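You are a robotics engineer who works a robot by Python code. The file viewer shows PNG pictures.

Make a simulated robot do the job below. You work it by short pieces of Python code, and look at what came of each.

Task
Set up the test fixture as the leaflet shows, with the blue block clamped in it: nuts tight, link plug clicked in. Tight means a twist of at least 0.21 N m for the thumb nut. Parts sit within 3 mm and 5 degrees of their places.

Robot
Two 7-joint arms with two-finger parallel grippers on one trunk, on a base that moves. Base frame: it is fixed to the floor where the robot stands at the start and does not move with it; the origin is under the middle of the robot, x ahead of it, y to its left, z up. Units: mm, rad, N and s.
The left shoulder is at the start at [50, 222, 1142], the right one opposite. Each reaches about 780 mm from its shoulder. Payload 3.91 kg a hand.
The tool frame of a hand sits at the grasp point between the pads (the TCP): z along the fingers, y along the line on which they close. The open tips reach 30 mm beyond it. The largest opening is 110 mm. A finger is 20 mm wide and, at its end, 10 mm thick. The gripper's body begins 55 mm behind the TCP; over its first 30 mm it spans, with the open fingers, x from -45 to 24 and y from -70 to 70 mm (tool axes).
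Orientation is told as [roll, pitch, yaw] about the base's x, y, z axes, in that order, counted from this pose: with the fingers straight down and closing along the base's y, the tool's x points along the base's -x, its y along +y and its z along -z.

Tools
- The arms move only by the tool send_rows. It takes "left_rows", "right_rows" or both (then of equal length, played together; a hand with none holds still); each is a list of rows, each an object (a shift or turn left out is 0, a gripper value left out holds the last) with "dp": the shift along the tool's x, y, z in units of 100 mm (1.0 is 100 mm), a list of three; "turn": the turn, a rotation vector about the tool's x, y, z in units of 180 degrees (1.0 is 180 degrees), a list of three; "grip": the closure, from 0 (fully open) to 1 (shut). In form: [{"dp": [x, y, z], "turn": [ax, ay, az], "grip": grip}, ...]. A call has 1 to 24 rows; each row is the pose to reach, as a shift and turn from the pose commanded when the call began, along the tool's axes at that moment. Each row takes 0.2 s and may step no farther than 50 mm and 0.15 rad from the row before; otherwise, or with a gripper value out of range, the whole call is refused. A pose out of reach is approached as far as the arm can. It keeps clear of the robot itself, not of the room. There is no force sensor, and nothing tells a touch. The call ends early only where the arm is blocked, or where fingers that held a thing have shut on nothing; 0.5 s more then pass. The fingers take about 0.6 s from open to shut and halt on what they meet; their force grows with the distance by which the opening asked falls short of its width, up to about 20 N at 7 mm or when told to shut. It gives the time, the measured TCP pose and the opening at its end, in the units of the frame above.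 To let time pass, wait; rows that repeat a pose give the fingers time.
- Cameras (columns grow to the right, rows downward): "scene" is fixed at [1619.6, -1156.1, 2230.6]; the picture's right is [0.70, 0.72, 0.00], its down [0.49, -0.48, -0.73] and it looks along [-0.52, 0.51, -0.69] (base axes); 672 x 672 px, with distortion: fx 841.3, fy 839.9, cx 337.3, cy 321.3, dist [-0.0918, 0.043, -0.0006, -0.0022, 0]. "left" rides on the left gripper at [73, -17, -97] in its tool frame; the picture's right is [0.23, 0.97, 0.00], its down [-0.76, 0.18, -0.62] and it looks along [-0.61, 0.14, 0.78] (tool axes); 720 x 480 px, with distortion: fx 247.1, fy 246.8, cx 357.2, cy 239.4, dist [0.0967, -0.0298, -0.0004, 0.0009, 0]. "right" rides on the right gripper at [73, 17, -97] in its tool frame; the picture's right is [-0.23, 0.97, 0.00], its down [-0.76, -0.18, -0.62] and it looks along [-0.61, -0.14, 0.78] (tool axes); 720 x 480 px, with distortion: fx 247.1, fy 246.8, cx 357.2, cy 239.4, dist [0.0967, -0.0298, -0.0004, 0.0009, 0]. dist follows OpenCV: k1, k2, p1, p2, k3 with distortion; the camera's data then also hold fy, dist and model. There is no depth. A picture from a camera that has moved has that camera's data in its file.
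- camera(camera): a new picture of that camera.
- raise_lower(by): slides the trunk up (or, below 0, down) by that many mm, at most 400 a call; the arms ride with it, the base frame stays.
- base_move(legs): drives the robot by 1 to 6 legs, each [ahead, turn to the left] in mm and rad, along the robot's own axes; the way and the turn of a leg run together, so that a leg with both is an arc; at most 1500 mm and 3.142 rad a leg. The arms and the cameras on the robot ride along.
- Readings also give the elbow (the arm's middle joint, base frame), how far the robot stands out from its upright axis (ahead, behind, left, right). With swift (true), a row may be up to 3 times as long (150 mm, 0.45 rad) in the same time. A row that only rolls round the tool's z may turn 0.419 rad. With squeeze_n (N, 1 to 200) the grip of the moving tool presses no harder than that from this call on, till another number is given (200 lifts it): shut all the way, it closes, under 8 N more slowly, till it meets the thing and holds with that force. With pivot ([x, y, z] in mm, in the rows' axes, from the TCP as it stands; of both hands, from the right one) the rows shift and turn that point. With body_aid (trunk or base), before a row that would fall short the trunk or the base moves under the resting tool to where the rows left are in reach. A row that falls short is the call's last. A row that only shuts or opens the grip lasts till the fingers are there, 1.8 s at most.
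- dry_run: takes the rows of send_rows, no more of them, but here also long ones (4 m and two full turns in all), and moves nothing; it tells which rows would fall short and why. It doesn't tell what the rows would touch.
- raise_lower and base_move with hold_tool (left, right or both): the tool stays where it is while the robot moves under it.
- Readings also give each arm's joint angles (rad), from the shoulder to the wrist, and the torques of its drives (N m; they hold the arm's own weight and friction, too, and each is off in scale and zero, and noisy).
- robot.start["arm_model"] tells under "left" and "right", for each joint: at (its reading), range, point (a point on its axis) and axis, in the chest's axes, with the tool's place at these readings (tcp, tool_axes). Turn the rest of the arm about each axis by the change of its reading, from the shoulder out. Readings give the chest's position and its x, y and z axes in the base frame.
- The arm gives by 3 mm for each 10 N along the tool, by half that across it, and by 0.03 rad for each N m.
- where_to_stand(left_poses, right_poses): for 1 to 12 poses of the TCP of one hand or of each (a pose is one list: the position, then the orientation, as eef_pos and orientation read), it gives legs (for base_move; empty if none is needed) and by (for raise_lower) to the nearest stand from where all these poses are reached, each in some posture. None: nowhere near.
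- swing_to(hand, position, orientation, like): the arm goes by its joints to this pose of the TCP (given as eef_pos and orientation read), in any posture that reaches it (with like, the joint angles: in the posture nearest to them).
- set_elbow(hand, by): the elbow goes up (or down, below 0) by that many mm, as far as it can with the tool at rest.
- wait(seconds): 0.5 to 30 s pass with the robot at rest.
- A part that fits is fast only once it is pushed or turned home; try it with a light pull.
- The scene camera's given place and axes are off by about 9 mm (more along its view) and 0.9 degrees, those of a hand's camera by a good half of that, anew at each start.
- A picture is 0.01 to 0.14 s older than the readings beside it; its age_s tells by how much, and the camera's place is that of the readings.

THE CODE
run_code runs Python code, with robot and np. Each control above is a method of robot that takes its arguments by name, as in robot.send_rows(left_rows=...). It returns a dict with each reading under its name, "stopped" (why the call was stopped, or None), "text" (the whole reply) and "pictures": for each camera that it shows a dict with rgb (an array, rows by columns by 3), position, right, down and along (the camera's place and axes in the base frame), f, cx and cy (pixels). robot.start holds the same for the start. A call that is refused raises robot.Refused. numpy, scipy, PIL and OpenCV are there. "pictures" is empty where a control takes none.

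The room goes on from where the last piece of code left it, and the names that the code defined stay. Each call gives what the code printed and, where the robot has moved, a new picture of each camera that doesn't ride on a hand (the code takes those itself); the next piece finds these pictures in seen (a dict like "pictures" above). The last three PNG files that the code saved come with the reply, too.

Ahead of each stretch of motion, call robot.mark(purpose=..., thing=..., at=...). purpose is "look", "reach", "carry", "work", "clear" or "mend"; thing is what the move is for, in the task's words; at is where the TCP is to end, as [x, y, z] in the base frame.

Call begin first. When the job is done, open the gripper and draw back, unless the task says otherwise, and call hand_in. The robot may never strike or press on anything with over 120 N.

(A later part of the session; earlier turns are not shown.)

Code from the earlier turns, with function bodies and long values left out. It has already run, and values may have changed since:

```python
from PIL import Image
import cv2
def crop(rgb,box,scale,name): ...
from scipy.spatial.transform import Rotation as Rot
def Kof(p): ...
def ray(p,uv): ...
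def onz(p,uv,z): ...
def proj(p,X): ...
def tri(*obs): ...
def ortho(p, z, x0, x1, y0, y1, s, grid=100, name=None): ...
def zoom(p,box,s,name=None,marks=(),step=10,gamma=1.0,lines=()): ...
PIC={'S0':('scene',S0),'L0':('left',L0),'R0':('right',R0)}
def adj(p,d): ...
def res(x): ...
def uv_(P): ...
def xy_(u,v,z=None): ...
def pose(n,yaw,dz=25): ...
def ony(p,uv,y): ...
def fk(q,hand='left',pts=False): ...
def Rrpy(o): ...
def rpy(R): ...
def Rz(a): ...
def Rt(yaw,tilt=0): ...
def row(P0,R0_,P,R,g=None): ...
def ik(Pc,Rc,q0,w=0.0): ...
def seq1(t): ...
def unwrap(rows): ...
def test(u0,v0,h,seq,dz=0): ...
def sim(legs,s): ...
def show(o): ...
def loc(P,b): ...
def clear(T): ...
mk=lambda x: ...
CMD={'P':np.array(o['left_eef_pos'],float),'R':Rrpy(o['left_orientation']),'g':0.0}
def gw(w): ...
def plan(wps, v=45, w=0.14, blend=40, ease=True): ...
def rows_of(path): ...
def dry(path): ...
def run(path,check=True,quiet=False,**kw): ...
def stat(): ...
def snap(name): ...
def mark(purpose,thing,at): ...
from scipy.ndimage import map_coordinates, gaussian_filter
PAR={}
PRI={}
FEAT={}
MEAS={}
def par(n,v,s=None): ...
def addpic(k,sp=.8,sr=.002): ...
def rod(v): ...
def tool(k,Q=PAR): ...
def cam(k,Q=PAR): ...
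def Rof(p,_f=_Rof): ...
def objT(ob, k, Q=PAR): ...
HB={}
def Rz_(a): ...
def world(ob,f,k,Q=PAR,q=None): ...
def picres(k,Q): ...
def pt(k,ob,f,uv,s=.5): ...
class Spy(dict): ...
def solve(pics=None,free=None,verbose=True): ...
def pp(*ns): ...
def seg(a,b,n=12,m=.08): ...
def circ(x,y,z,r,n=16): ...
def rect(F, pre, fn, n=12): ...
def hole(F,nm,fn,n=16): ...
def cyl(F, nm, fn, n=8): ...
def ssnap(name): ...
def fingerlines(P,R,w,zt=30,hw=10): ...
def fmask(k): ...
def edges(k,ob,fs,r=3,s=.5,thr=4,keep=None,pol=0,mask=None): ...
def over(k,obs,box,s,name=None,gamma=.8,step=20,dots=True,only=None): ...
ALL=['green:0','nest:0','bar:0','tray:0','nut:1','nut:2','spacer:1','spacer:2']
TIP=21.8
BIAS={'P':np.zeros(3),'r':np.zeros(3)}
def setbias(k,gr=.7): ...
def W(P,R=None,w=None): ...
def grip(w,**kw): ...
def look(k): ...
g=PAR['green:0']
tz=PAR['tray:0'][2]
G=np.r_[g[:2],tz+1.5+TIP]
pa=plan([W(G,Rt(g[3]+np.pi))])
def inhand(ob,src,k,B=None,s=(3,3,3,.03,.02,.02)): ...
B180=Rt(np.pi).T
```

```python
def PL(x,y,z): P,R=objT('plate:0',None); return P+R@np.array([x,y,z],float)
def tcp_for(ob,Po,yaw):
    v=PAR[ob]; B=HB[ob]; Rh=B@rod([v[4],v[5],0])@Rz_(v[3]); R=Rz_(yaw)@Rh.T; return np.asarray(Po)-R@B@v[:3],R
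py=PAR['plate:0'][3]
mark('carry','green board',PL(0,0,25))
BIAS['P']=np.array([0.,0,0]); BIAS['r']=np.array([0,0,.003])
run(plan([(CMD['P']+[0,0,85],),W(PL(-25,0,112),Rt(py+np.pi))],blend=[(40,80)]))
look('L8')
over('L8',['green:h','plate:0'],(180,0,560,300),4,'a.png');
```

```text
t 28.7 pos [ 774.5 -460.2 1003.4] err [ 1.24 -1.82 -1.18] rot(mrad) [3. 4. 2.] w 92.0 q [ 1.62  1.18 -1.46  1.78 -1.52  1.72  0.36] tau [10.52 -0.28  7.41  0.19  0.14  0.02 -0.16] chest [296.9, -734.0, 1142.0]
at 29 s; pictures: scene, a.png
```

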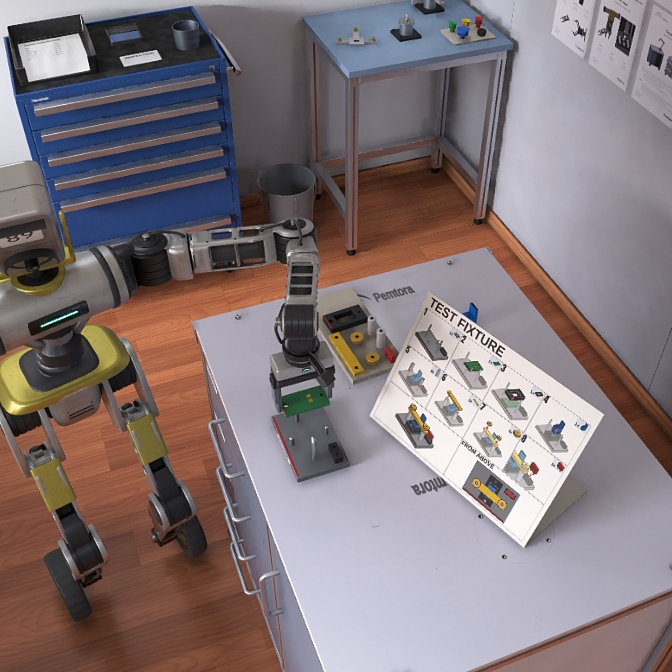

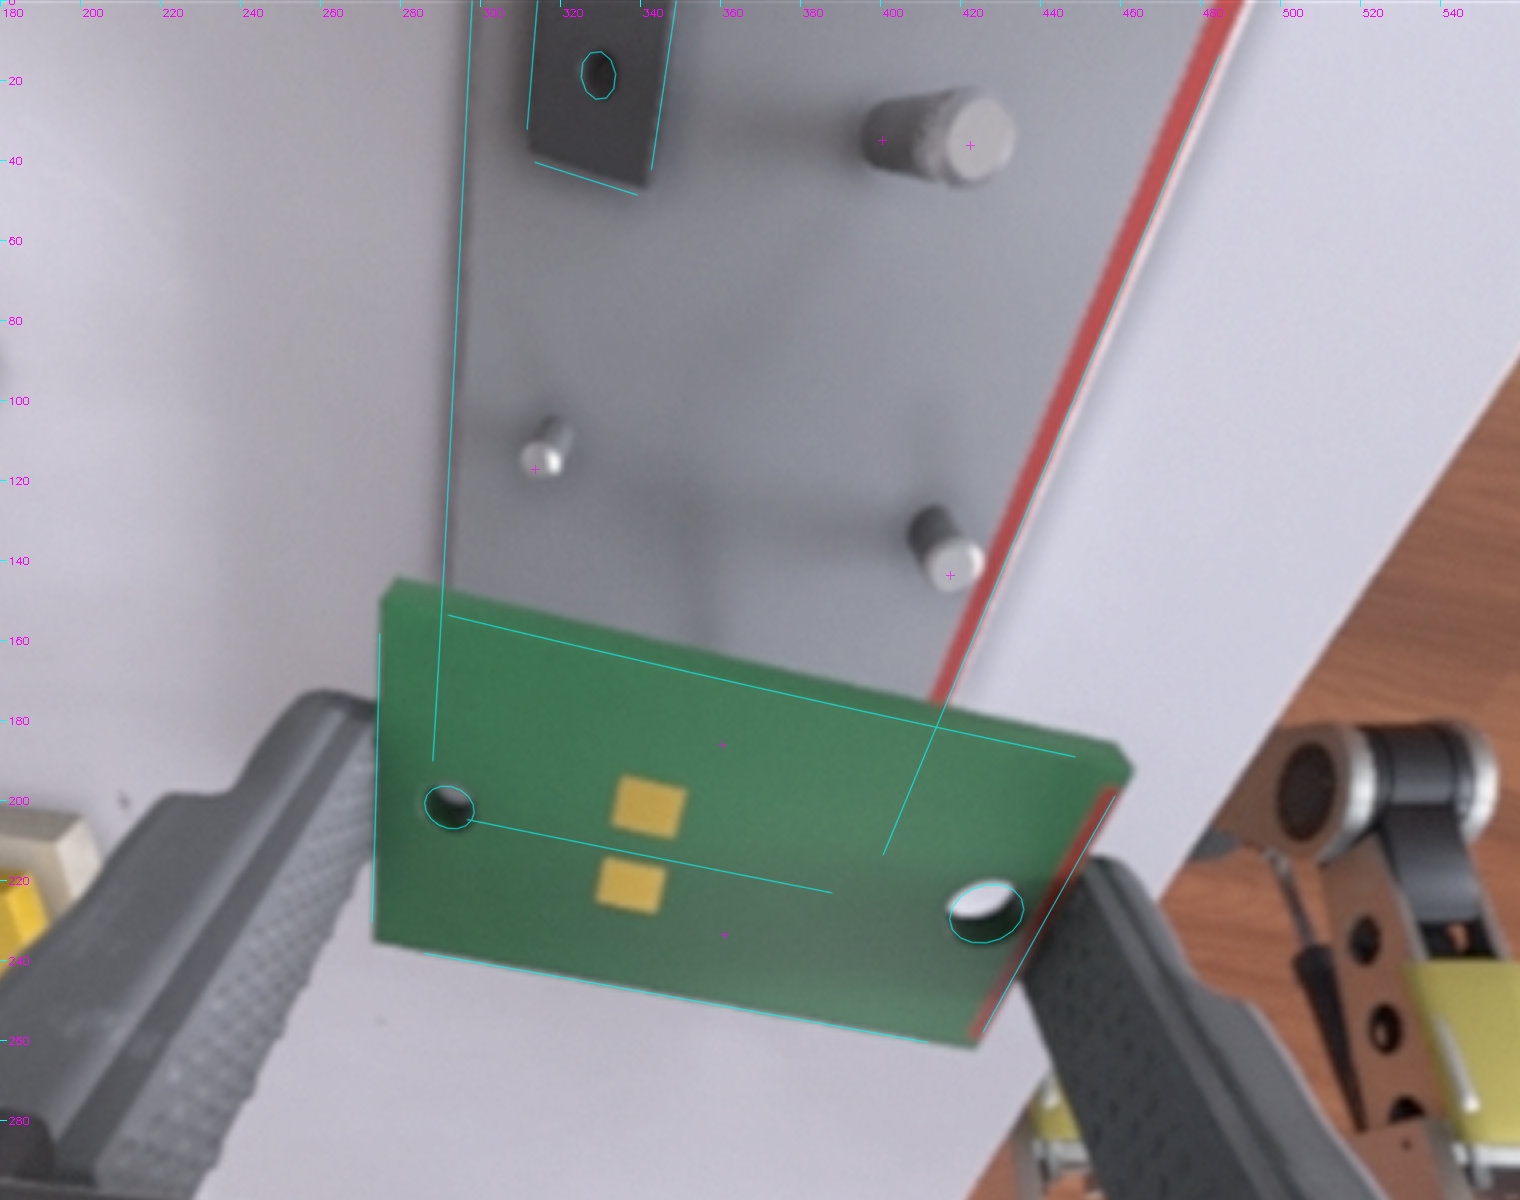

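```python
par('pr',[4.4,2.8,3.4,3.9],1); par('rs',[82,-52.5,-47.5],3)
F=FEAT['plate']
F['cb']=lambda Q:circ(0,Q['pl'][2],Q['pl'][4]-.5,Q['pr'][0]); F['cs']=lambda Q:circ(0,Q['pl'][2]+Q['pitch'][0],Q['pl'][4]-.5,Q['pr'][1])
for i,s in ((1,-1),(2,1)):
    F['c%d'%i]=lambda Q,s=s:circ(s*Q['pitch'][1]/2,Q['pl'][3],Q['pl'][5],Q['pr'][2])
rect(F,'r',lambda Q:(-Q['rs'][0],Q['rs'][0],Q['rs'][1],Q['rs'][2],0.2),30)
for f in ('rL','rR'): F[f]=(lambda Q,fn=F[f]:fn(Q)[[10,15,20]])
par('gp',[6,16.5,4],2)
for i,s in ((1,-1),(2,1)): rect(FEAT['green'],'p%d'%i,lambda Q,s=s:(s*Q['gp'][0]-Q['gp'][2],s*Q['gp'][0]+Q['gp'][2],Q['gp'][1]-Q['gp'][2],Q['gp'][1]+Q['gp'][2],.1),5)
PADS='p1F p1R p1B p1L p2F p2R p2B p2L'
def omask(k,ob,box,d=3):
    q=cam(k); P,R=objT(ob,k); m=np.zeros(q['rgb'].shape[:2],np.uint8)
    X=np.array([[x,y,z] for x in np.linspace(*box[:2],4) for y in np.linspace(*box[2:4],4) for z in box[4:]])@R.T+P
    cv2.fillConvexPoly(m,cv2.convexHull(np.round(proj(q,X)).astype(np.int32)),1); return cv2.dilate(m,np.ones((2*d+1,2*d+1),np.uint8))
pt('L8','plate:0','.sp',(180+539/4,460/4)); pt('L8','plate:0','.bp',(180+955/4,566/4)); pt('L8','plate:0','.st2',(180+980/4,137/4)); pt('L8','plate:0','.h1',(180+602/4,70/4),1)
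solve()
GB=(-25,25,-46,46,-8,0)
for r_ in (3,1.5):
    m=omask('L8','green:h',GB)
    edges('L8','plate:0','rB sL sF sB cb cs c2',r_,mask=m); edges('L8','plate:0','rF',r_,mask=m,s=1)
    edges('L2','plate:0','rB rL rR',r_); edges('L2','plate:0','rF',r_,s=1)
    edges('L4','green:0',PADS,r_); edges('L6','green:0',PADS,r_); edges('L8','green:h',PADS+' L',r_); edges('L7','green:h',PADS,r_)
    solve()
pp('mleft','pitch','pl','pr','rs','so','gp','gr','plate:0','green:h','dL8','dL2')
over('L8',['green:h','plate:0'],(260,0,500,280),5,'a.png');
```

```text
{'S0': 0.34, 'L0': 0.67, 'R0': 0.48, 'L2': 0.51, 'L3': 0.33, 'L4': 0.41, 'L6': 0.38, 'L7': 0.33, 'L8': 0.6}
{'S0': 0.38, 'L0': 0.64, 'R0': 0.55, 'L2': 0.31, 'L3': 0.33, 'L4': 0.39, 'L6': 0.45, 'L7': 0.38, 'L8': 0.48}
{'S0': 0.38, 'L0': 0.66, 'R0': 0.55, 'L2': 0.25, 'L3': 0.33, 'L4': 0.39, 'L6': 0.4, 'L7': 0.35, 'L8': 0.43}
mleft [-2.1866 -2.0759  1.8424  0.0015 -0.0012 -0.0044] +- [0.351 0.33  0.437 0.002 0.002 0.002]
pitch [ 74.2  103.65] +- [0.192 0.277]
pl [170.04 108.71 -38.16  -9.3   22.76  71.13] +- [0.505 0.382 0.219 0.242 0.428 0.574]
pr [4.49 2.84 3.07 3.9 ] +- [0.095 0.101 0.051 1.   ]
rs [ 80.12 -54.29 -50.1 ] +- [0.37  0.241 0.216]
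so [57.38 34.63 15.54 17.54 39.92 17.84] +- [0.685 0.323 1.061 1.357 1.333 0.248]
gp [ 6.25 16.5   3.7 ] +- [0.06  2.    0.058]
gr [ 49.82  91.68 -37.53   5.17   3.15] +- [0.163 0.259 0.139 0.054 0.047]
plate:0 [ 796.4997 -468.1276  892.3235   -0.3971] +- [0.549 0.567 0.809 0.002]
green:h [ -0.243    0.0014 -17.0965   0.0005   0.0022   0.0002] +- [0.36  0.257 0.57  0.006 0.009 0.006]
dL8 [-0.3428  0.6345  0.8933  0.0005  0.002  -0.0002] +- [0.524 0.504 0.536 0.002 0.002 0.002]
dL2 [-0.4552 -1.0549 -0.5821 -0.0019  0.0002  0.0012] +- [0.547 0.586 0.538 0.002 0.002 0.001]
at 29 s; pictures: a.png
```

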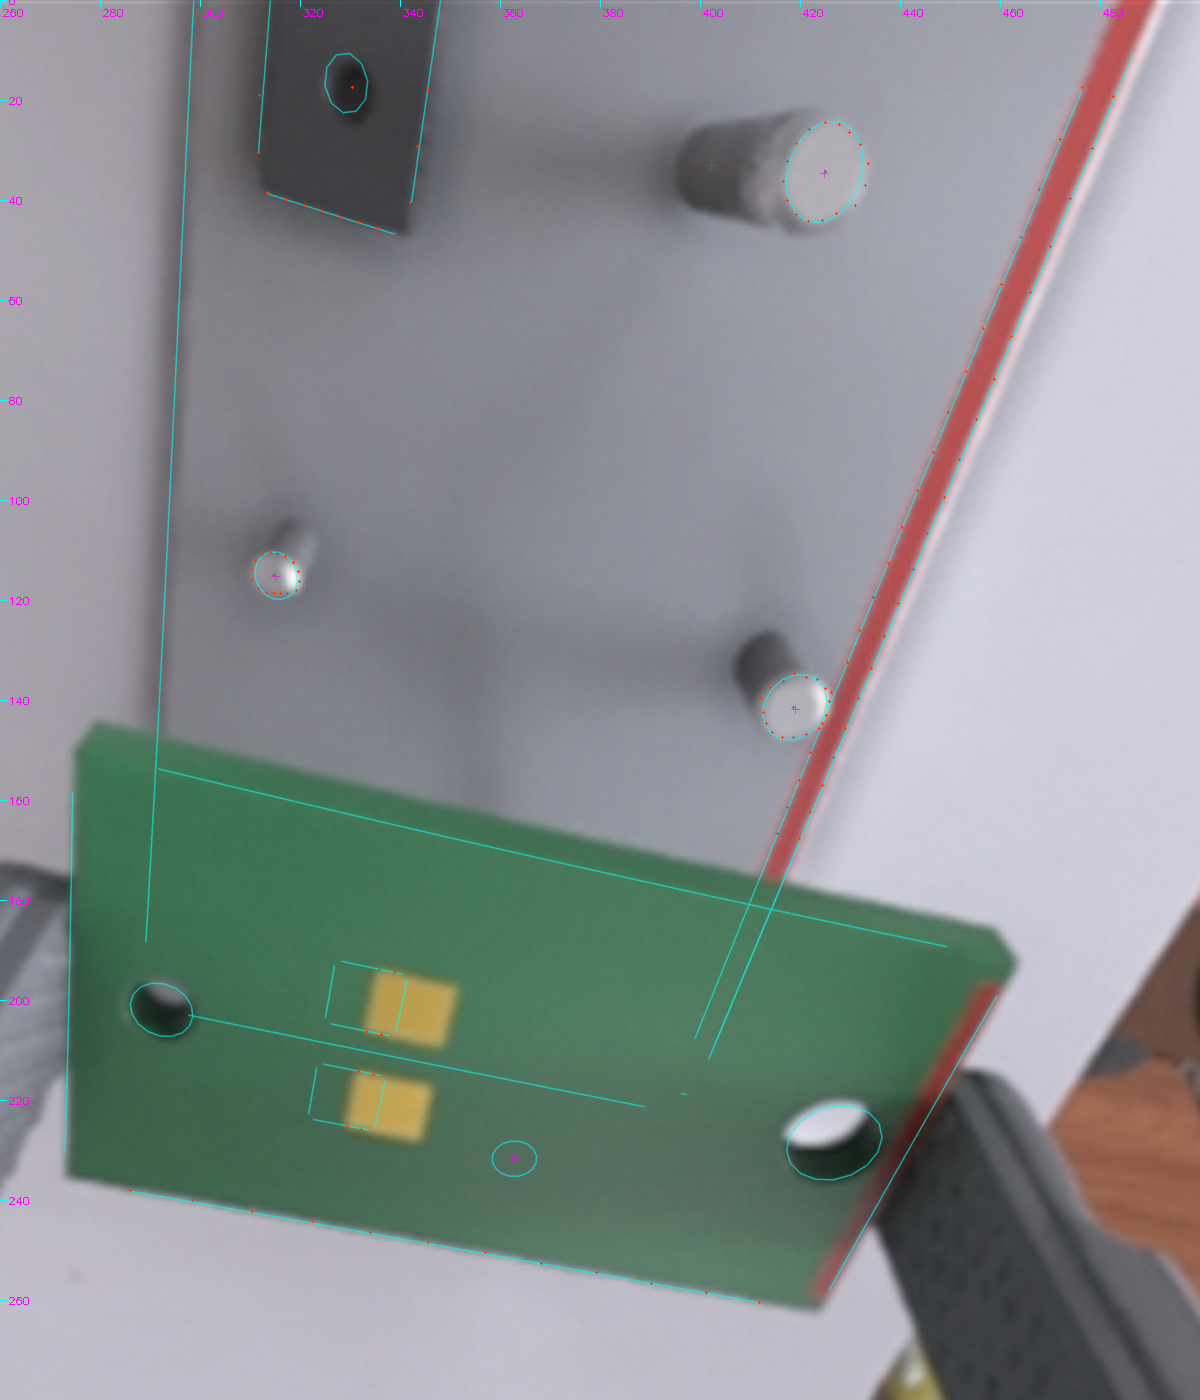

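```python
par('gp',[6,12,3.8],2)
for r_ in (3,1.5):
    edges('L4','green:0',PADS,r_); edges('L6','green:0',PADS,r_); edges('L8','green:h',PADS+' L',r_); edges('L7','green:h',PADS,r_)
    solve(verbose=False)
pp('gp','green:h')
def rel(ob,k,loc=(0,0,0),ref='plate:0'):
    P,R=objT(ob,k); P0_,R0_=objT(ref,k); return R0_.T@(P+R@np.array(loc,float)-P0_),Rot.from_matrix(R0_.T@R).as_rotvec()*1000
py=PAR['plate:0'][3]; gy=PAR['pl'][2]-PAR['gr'][2]
setbias('L8',.5); BIAS['P']*=.5
P,R=tcp_for('green:h',PL(0,gy,23+8+5),py)
run(plan([W(P+[0,0,45],R),W(P,R)],v=20,blend=20))
look('L9'); ssnap('S9')
def fitplate(k,fs,mask=None,rs=(6,3,1.5),extra=None):
    for r_ in rs:
        edges(k,'plate:0',fs,r_,mask=mask() if mask else None)
        if extra: extra(r_)
        solve([k],['d'+k],verbose=r_==rs[-1])
fitplate('L9','rB sL sF sB c2 h1 h2',lambda:omask('L9','green:h',GB))
pp('dL9'); print(rel('green:h','L9'),gy); setbias('L9')
over('L9',['green:h','plate:0'],(240,0,560,280),4.5,'a.png');
```

```text
gp [ 6.25 11.85  4.02] +- [0.044 0.099 0.028]
green:h [ -0.0431  -0.0091 -16.692   -0.0007   0.0041  -0.01  ] +- [0.355 0.231 0.559 0.004 0.006 0.006]
bias [ 0.59 -1.71 -0.57] [1.5  2.55 3.33]
t 30.0 pos [ 794.8 -467.5  944.2] err [-1.38  0.38 -1.17] rot(mrad) [-0.  3. -1.] w 92.0 q [ 1.5   1.12 -1.5   1.69 -1.59  1.59  0.33] tau [11.4   0.72  7.33  1.    0.27  0.   -0.12] chest [297.0, -734.0, 1142.0]
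{'L9': 0.8}
dL9 [-0.3217  0.5906  0.7737  0.0003  0.003   0.0018] +- [0.062 0.093 0.157 0.001 0.001 0.001]
(array([-2.59,  0.27, 35.99]), array([-3.28,  1.85, -1.14])) -0.6799597069836238
bias [-1.67  1.06 -0.3 ] [-0.11  4.63  2.53]
at 30 s; pictures: scene, a.png
```

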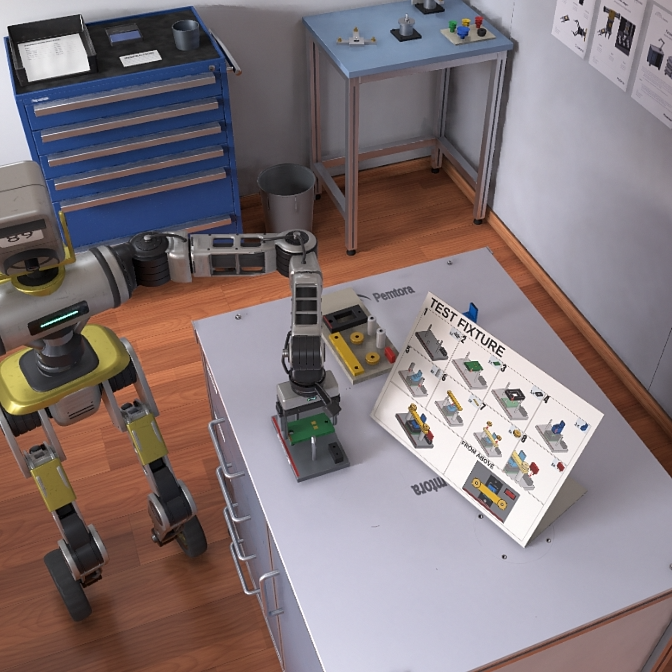

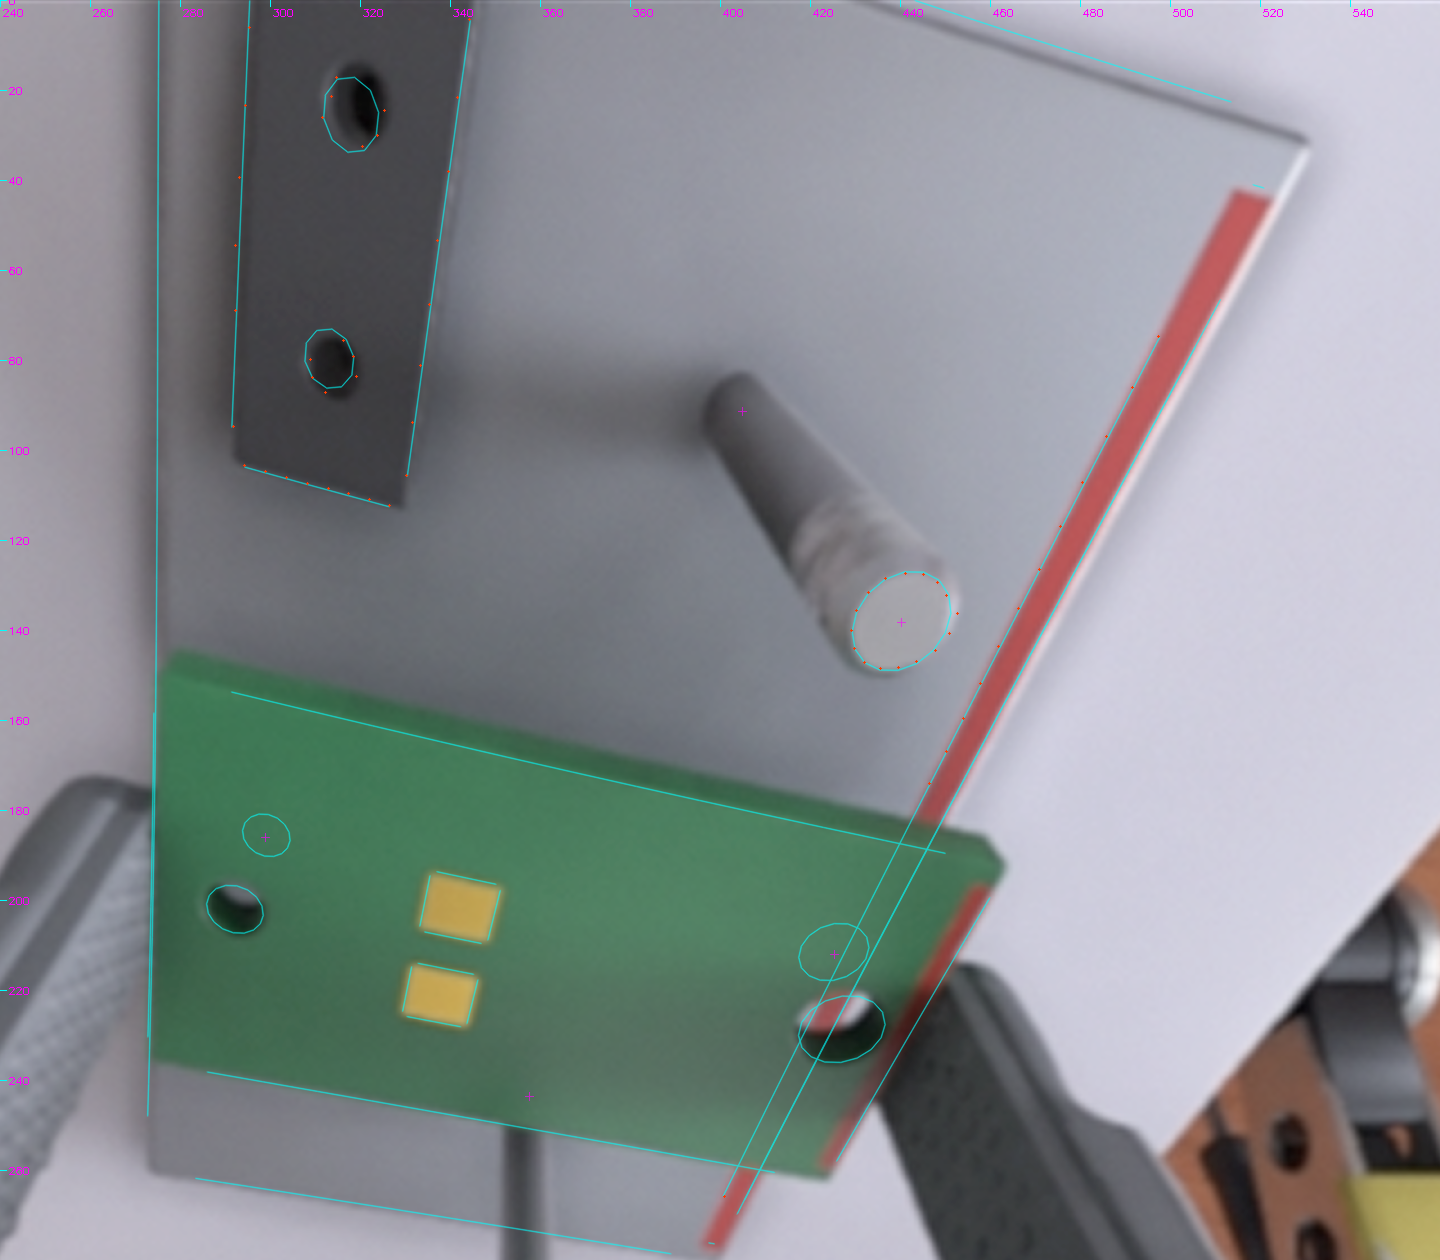

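```python
F=FEAT['plate']; par('sr',[3.7],1)
for i,s in ((1,-1),(2,1)): cyl(F,'t%d'%i,lambda Q,s=s:(s*Q['pitch'][1]/2,Q['pl'][3],3,55,Q['sr'][0]))
par('so',[57.5,34.6,16,19,40,18],[5,5,5,.5,5,5])
for r_ in (3,1.5):
    m=omask('L9','green:h',GB)
    edges('L9','plate:0','rB rR sL sF sB c2 h1 h2 L |t1a |t1b |t2a |t2b',r_,mask=m); edges('L9','green:h',PADS+' L',r_)
    solve(verbose=r_<2)
pp('mleft','pitch','pl','pr','sr','rs','so','soh','gp','gr','plate:0','green:h','dL9')
gy=PAR['pl'][2]-PAR['gr'][2]; print(rel('green:h','L9'),gy)
def nudge(d,dr=(0,0,0),v=10,w=None,**kw):
    Rp=objT('plate:0',None)[1]; return run(plan([(CMD['P']+Rp@np.array(d,float),rod(Rp@np.array(dr,float))@CMD['R'],w)],v=v),**kw)
e,er=rel('green:h','L9')
nudge([-e[0],gy-e[1],-3.5],-er/1000*[0.5,0.5,1])
def lookg(k):
    look(k); fitplate(k,'rB rR sL sF sB c2 h1 h2 L |t1a |t1b |t2a |t2b',lambda:omask(k,'green:h',GB)); print(rel('green:h',k),gy)
lookg('L10')
over('L10',['green:h','plate:0'],(240,0,560,280),4.5,'a.png');
```

```text
{'S0': 0.34, 'L0': 0.67, 'R0': 0.49, 'L2': 0.3, 'L3': 0.33, 'L4': 0.52, 'L6': 0.63, 'L7': 0.62, 'L8': 0.54, 'L9': 0.79}
mleft [-2.306  -2.3776  1.8482 -0.0004 -0.0004 -0.0049] +- [0.327 0.313 0.431 0.001 0.001 0.002]
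pitch [ 74.22 103.7 ] +- [0.18  0.253]
pl [170.15 108.68 -38.19  -8.89  22.51  71.68] +- [0.459 0.365 0.211 0.211 0.41  0.45 ]
pr [4.5  2.85 3.01 3.9 ] +- [0.096 0.101 0.033 1.   ]
sr [3.66] +- [0.048]
rs [ 80.28 -54.34 -50.17] +- [0.247 0.233 0.208]
so [57.72 34.67 14.73 19.17 40.46 17.77] +- [0.167 0.249 0.697 0.154 0.258 0.146]
soh [2.42] +- [0.05]
gp [ 6.26 11.88  4.02] +- [0.04  0.098 0.025]
gr [ 49.95  91.76 -37.52   5.2    3.15] +- [0.157 0.249 0.13  0.053 0.047]
plate:0 [ 796.3942 -468.3409  892.0497   -0.3988] +- [0.484 0.496 0.731 0.002]
green:h [ -0.066    0.0152 -16.6553  -0.0004   0.002   -0.0144] +- [0.347 0.23  0.548 0.004 0.005 0.005]
dL9 [-0.2159  0.185   0.5821 -0.0016 -0.0015  0.0034] +- [0.455 0.427 0.43  0.001 0.002 0.001]
(array([-2.25,  0.23, 36.18]), array([-5.22, -7.46,  2.61])) -0.6679297440102587
t 30.5 pos [ 796.7 -469.3  941.5] err [-1.21  0.28 -0.37] rot(mrad) [-4. -0.  4.] w 92.0 q [ 1.5   1.11 -1.5   1.68 -1.59  1.58  0.34] tau [11.37  0.31  7.34  0.72  0.13 -0.04 -0.05] chest [297.2, -734.1, 1142.0]
{'L10': 0.96}
(array([ 0.72, -0.71, 32.82]), array([-5.36, -6.87,  2.65])) -0.6679297440102587
at 31 s; pictures: scene, a.png
```

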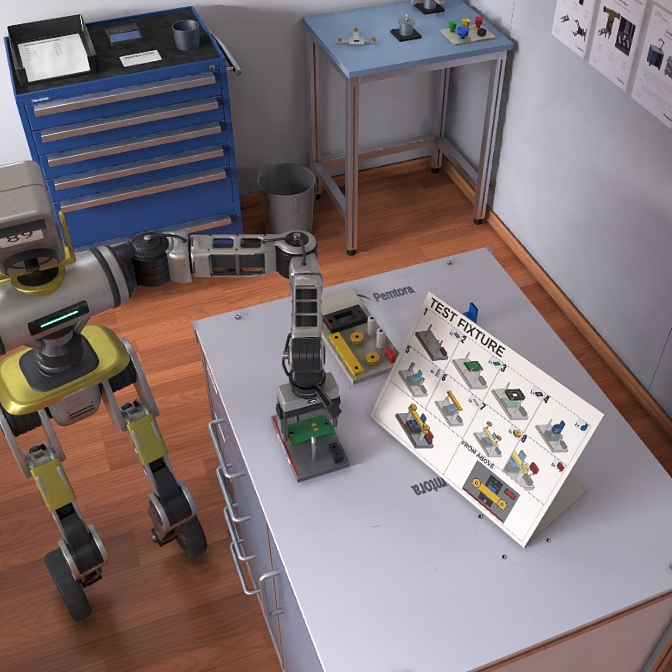

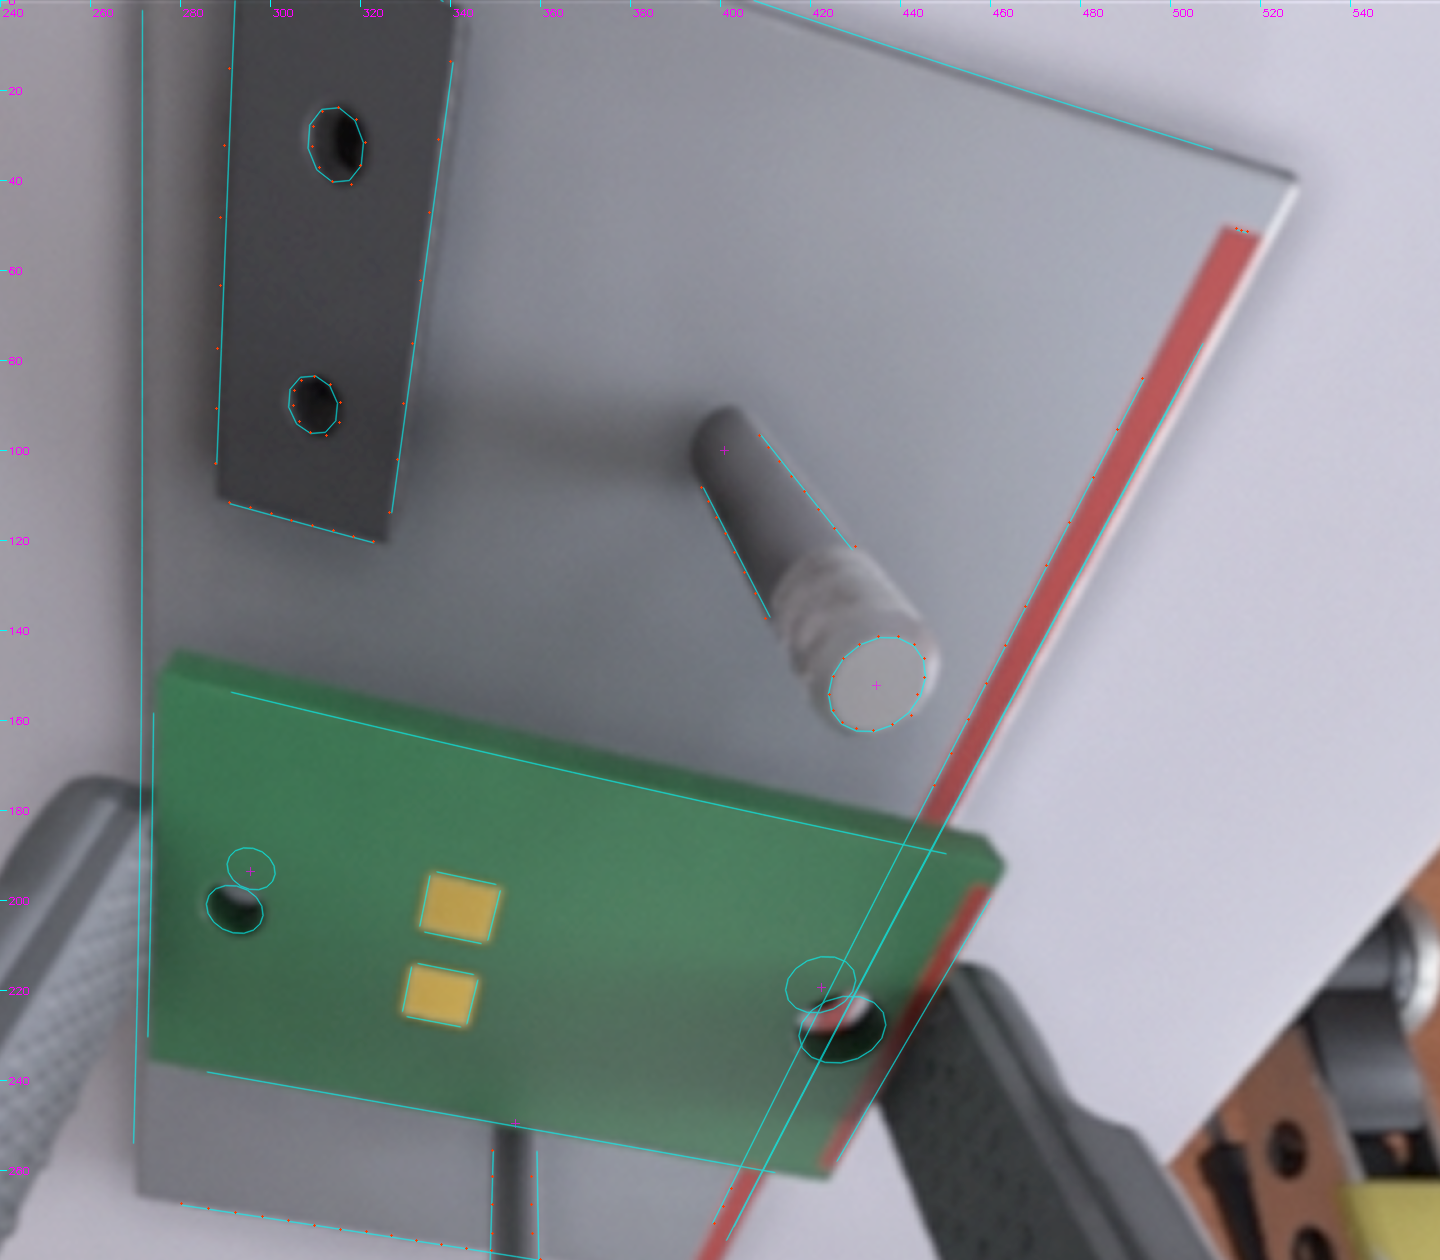

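```python
def prel(ds,v=8,**kw):
    Rp=objT('plate:0',None)[1]; return run(plan([(CMD['P']+Rp@np.array(d,float),) for d in ds],v=v,blend=1,ease=False),**kw)
prel([[-.6,0,-1.5],[-.6,0,-9]],v=3)
lookg('L11')
over('L11',['green:h','plate:0'],(240,0,560,280),4.5,'a.png');
```

```text
t 31.6 pos [ 797.  -469.   933.1] err [-0.36  0.35  0.23] rot(mrad) [-6.  3.  2.] w 92.0 q [ 1.48  1.11 -1.51  1.68 -1.6   1.56  0.33] tau [11.12  0.69  6.96 -0.29 -0.39 -0.11 -0.13] chest [296.7, -734.3, 1142.0]
{'L11': 0.76}
(array([ 0.43, -0.36, 24.2 ]), array([-8.16, -6.24,  2.18])) -0.6679297440102587
at 32 s; pictures: scene, a.png
```

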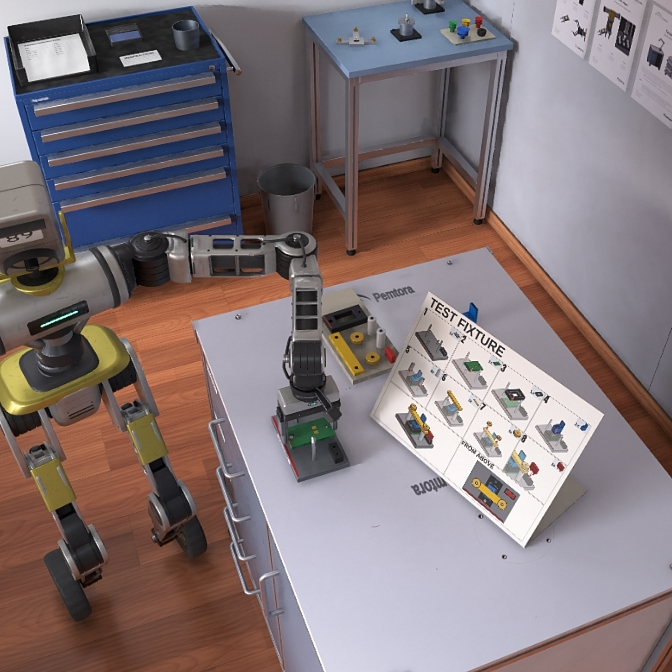

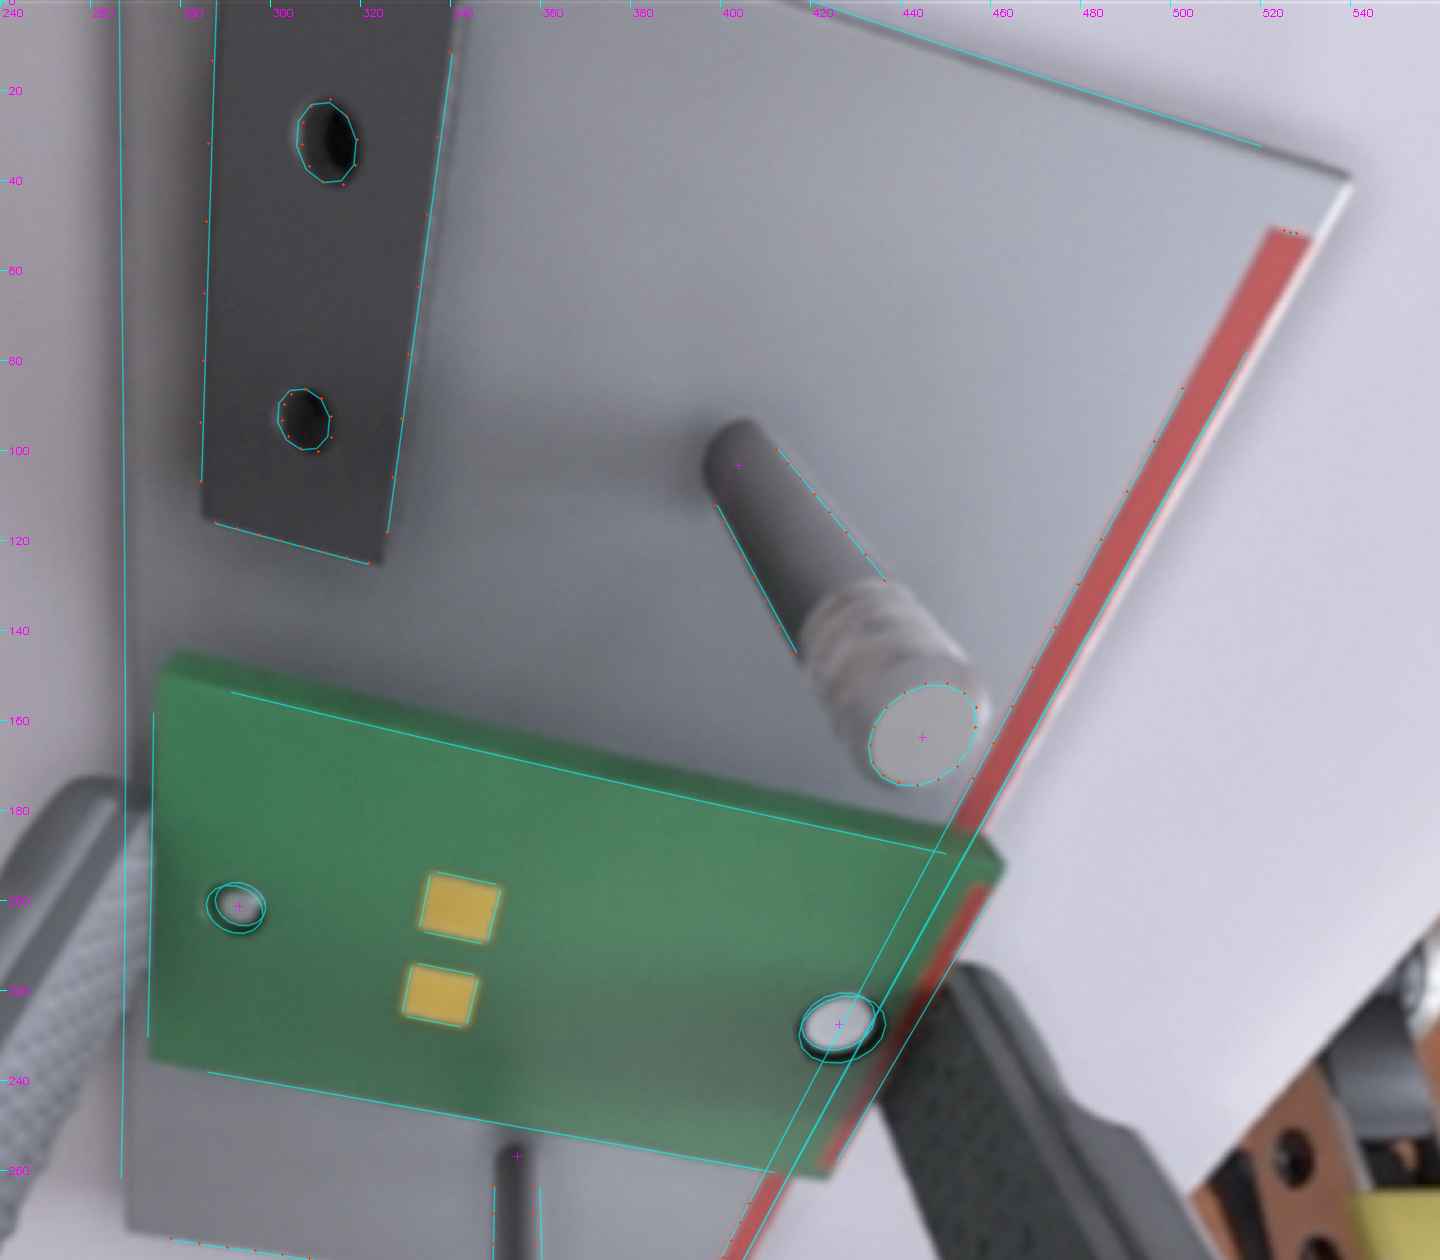

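```python
prel([[-.3,-.3,-17]],v=6)
lookg('L12'); e,_=rel('green:h','L12')
assert e[2]<9.3
mark('clear','green board',CMD['P']+[0,0,90])
grip(106)
look('L13')
par('green:1',np.r_[PL(0,gy,8),PAR['plate:0'][3]])
fitplate('L13','rB rR sL sF sB c2 h1 h2 L |t1a |t1b |t2a |t2b',lambda:omask('L13','green:1',GB))
for r_ in (3,1.5): edges('L13','green:1',PADS+' L R',r_); solve(['L13'],['green:1'])
print(rel('green:1','L13'))
over('L13',['green:1','plate:0'],(240,0,560,300),4.5,'a.png');
```

```text
t 32.5 pos [ 795.8 -468.3  918.4] err [-1.16  1.21  2.53] rot(mrad) [ 1. -6.  2.] w 92.0 q [ 1.45  1.1  -1.52  1.68 -1.63  1.52  0.33] tau [ 9.67  0.02  5.84  0.62 -0.05 -0.64  0.  ] chest [296.1, -732.9, 1141.5]
{'L12': 0.86}
(array([ 0.39, -0.36,  8.78]), array([-0.87, -7.77,  1.48])) -0.6679297440102587
t 33.1 pos [ 796.  -467.9  917.9] err [-0.96  1.61  2.03] rot(mrad) [ 0. -6.  2.] w 105.7 q [ 1.45  1.11 -1.52  1.68 -1.63  1.52  0.33] tau [ 9.99 -0.39  6.21  0.62  0.18 -0.06 -0.03] chest [296.6, -732.9, 1141.4]
{'L13': 0.74}
{'L13': 0.77}
{'L13': 0.76}
(array([ 0.42, -0.43,  8.47]), array([0.  , 0.  , 5.17]))
at 33 s; pictures: scene, a.png
```

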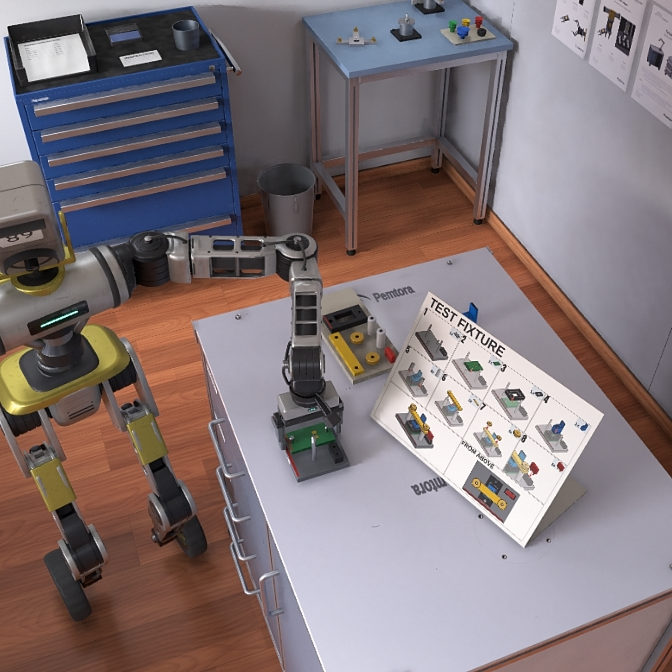

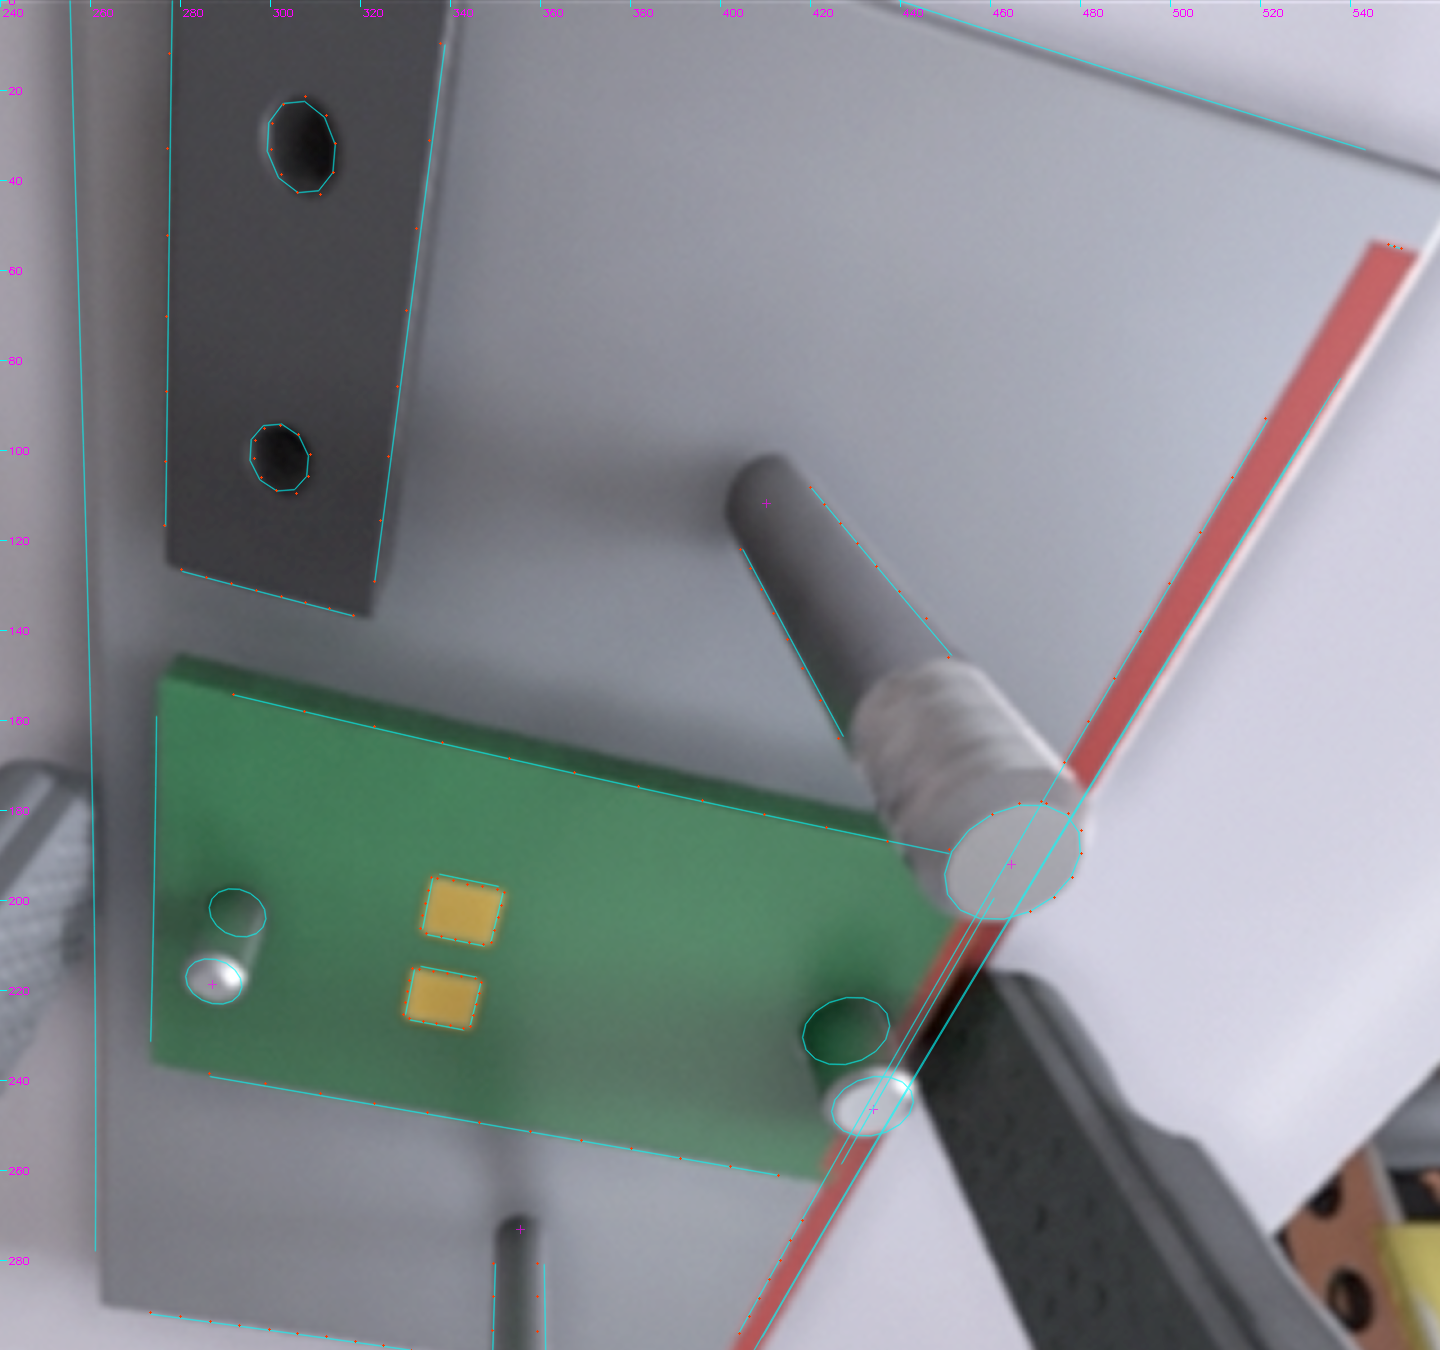

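```python
for k in ('L10','L11','L12'): MEAS[k]={}
solve(verbose=False)
n=PAR['nest:0']; tz=PAR['tray:0'][2]; G=np.r_[n[:2],tz+28]; print(n,tz)
BIAS['P']=np.array([0.,.5,0.5]); BIAS['r']=np.array([-.001,0,.002])
mark('reach','black nest',G)
R=Rt(n[3]+np.pi)
run(plan([(CMD['P']+[0,0,95],),W(G+[0,0,75],R,108),W(G+[0,0,22],R)],blend=[(20,70),(70,35)])+[])
look('L14')
for r_ in (8,4,1.5):
    edges('L14','nest:0','L R b F',r_); edges('L14','tray:0','L',r_); edges('L14','bar:0','1 L',r_); edges('L14','nut:1','h',r_); solve(['L14'],['dL14'])
print(rel('fing:h','L14',ref='nest:0')[0]); setbias('L14')
over('L14',ALL[1:],(120,0,600,300),3,'a.png');
```

```text
[ 596.34 -177.87  906.67   -0.32] 891.415386270955
t 35.9 pos [ 596.  -177.6  940.9] err [-0.34  0.77 -0.02] rot(mrad) [-3.  3. -6.] w 105.8 q [ 1.6   2.03 -1.63  1.75 -1.59  1.55 -0.45] tau [ 0.72 -1.38  7.6   0.8   0.14  0.05 -0.06] chest [297.8, -733.3, 1142.4]
{'L14': 0.57}
{'L14': 0.58}
{'L14': 0.6}
[ 0.31 -0.84 40.81]
bias [-0.01 -0.42 -1.63] [-3.15  1.4   0.46]
at 36 s; pictures: scene, a.png
```

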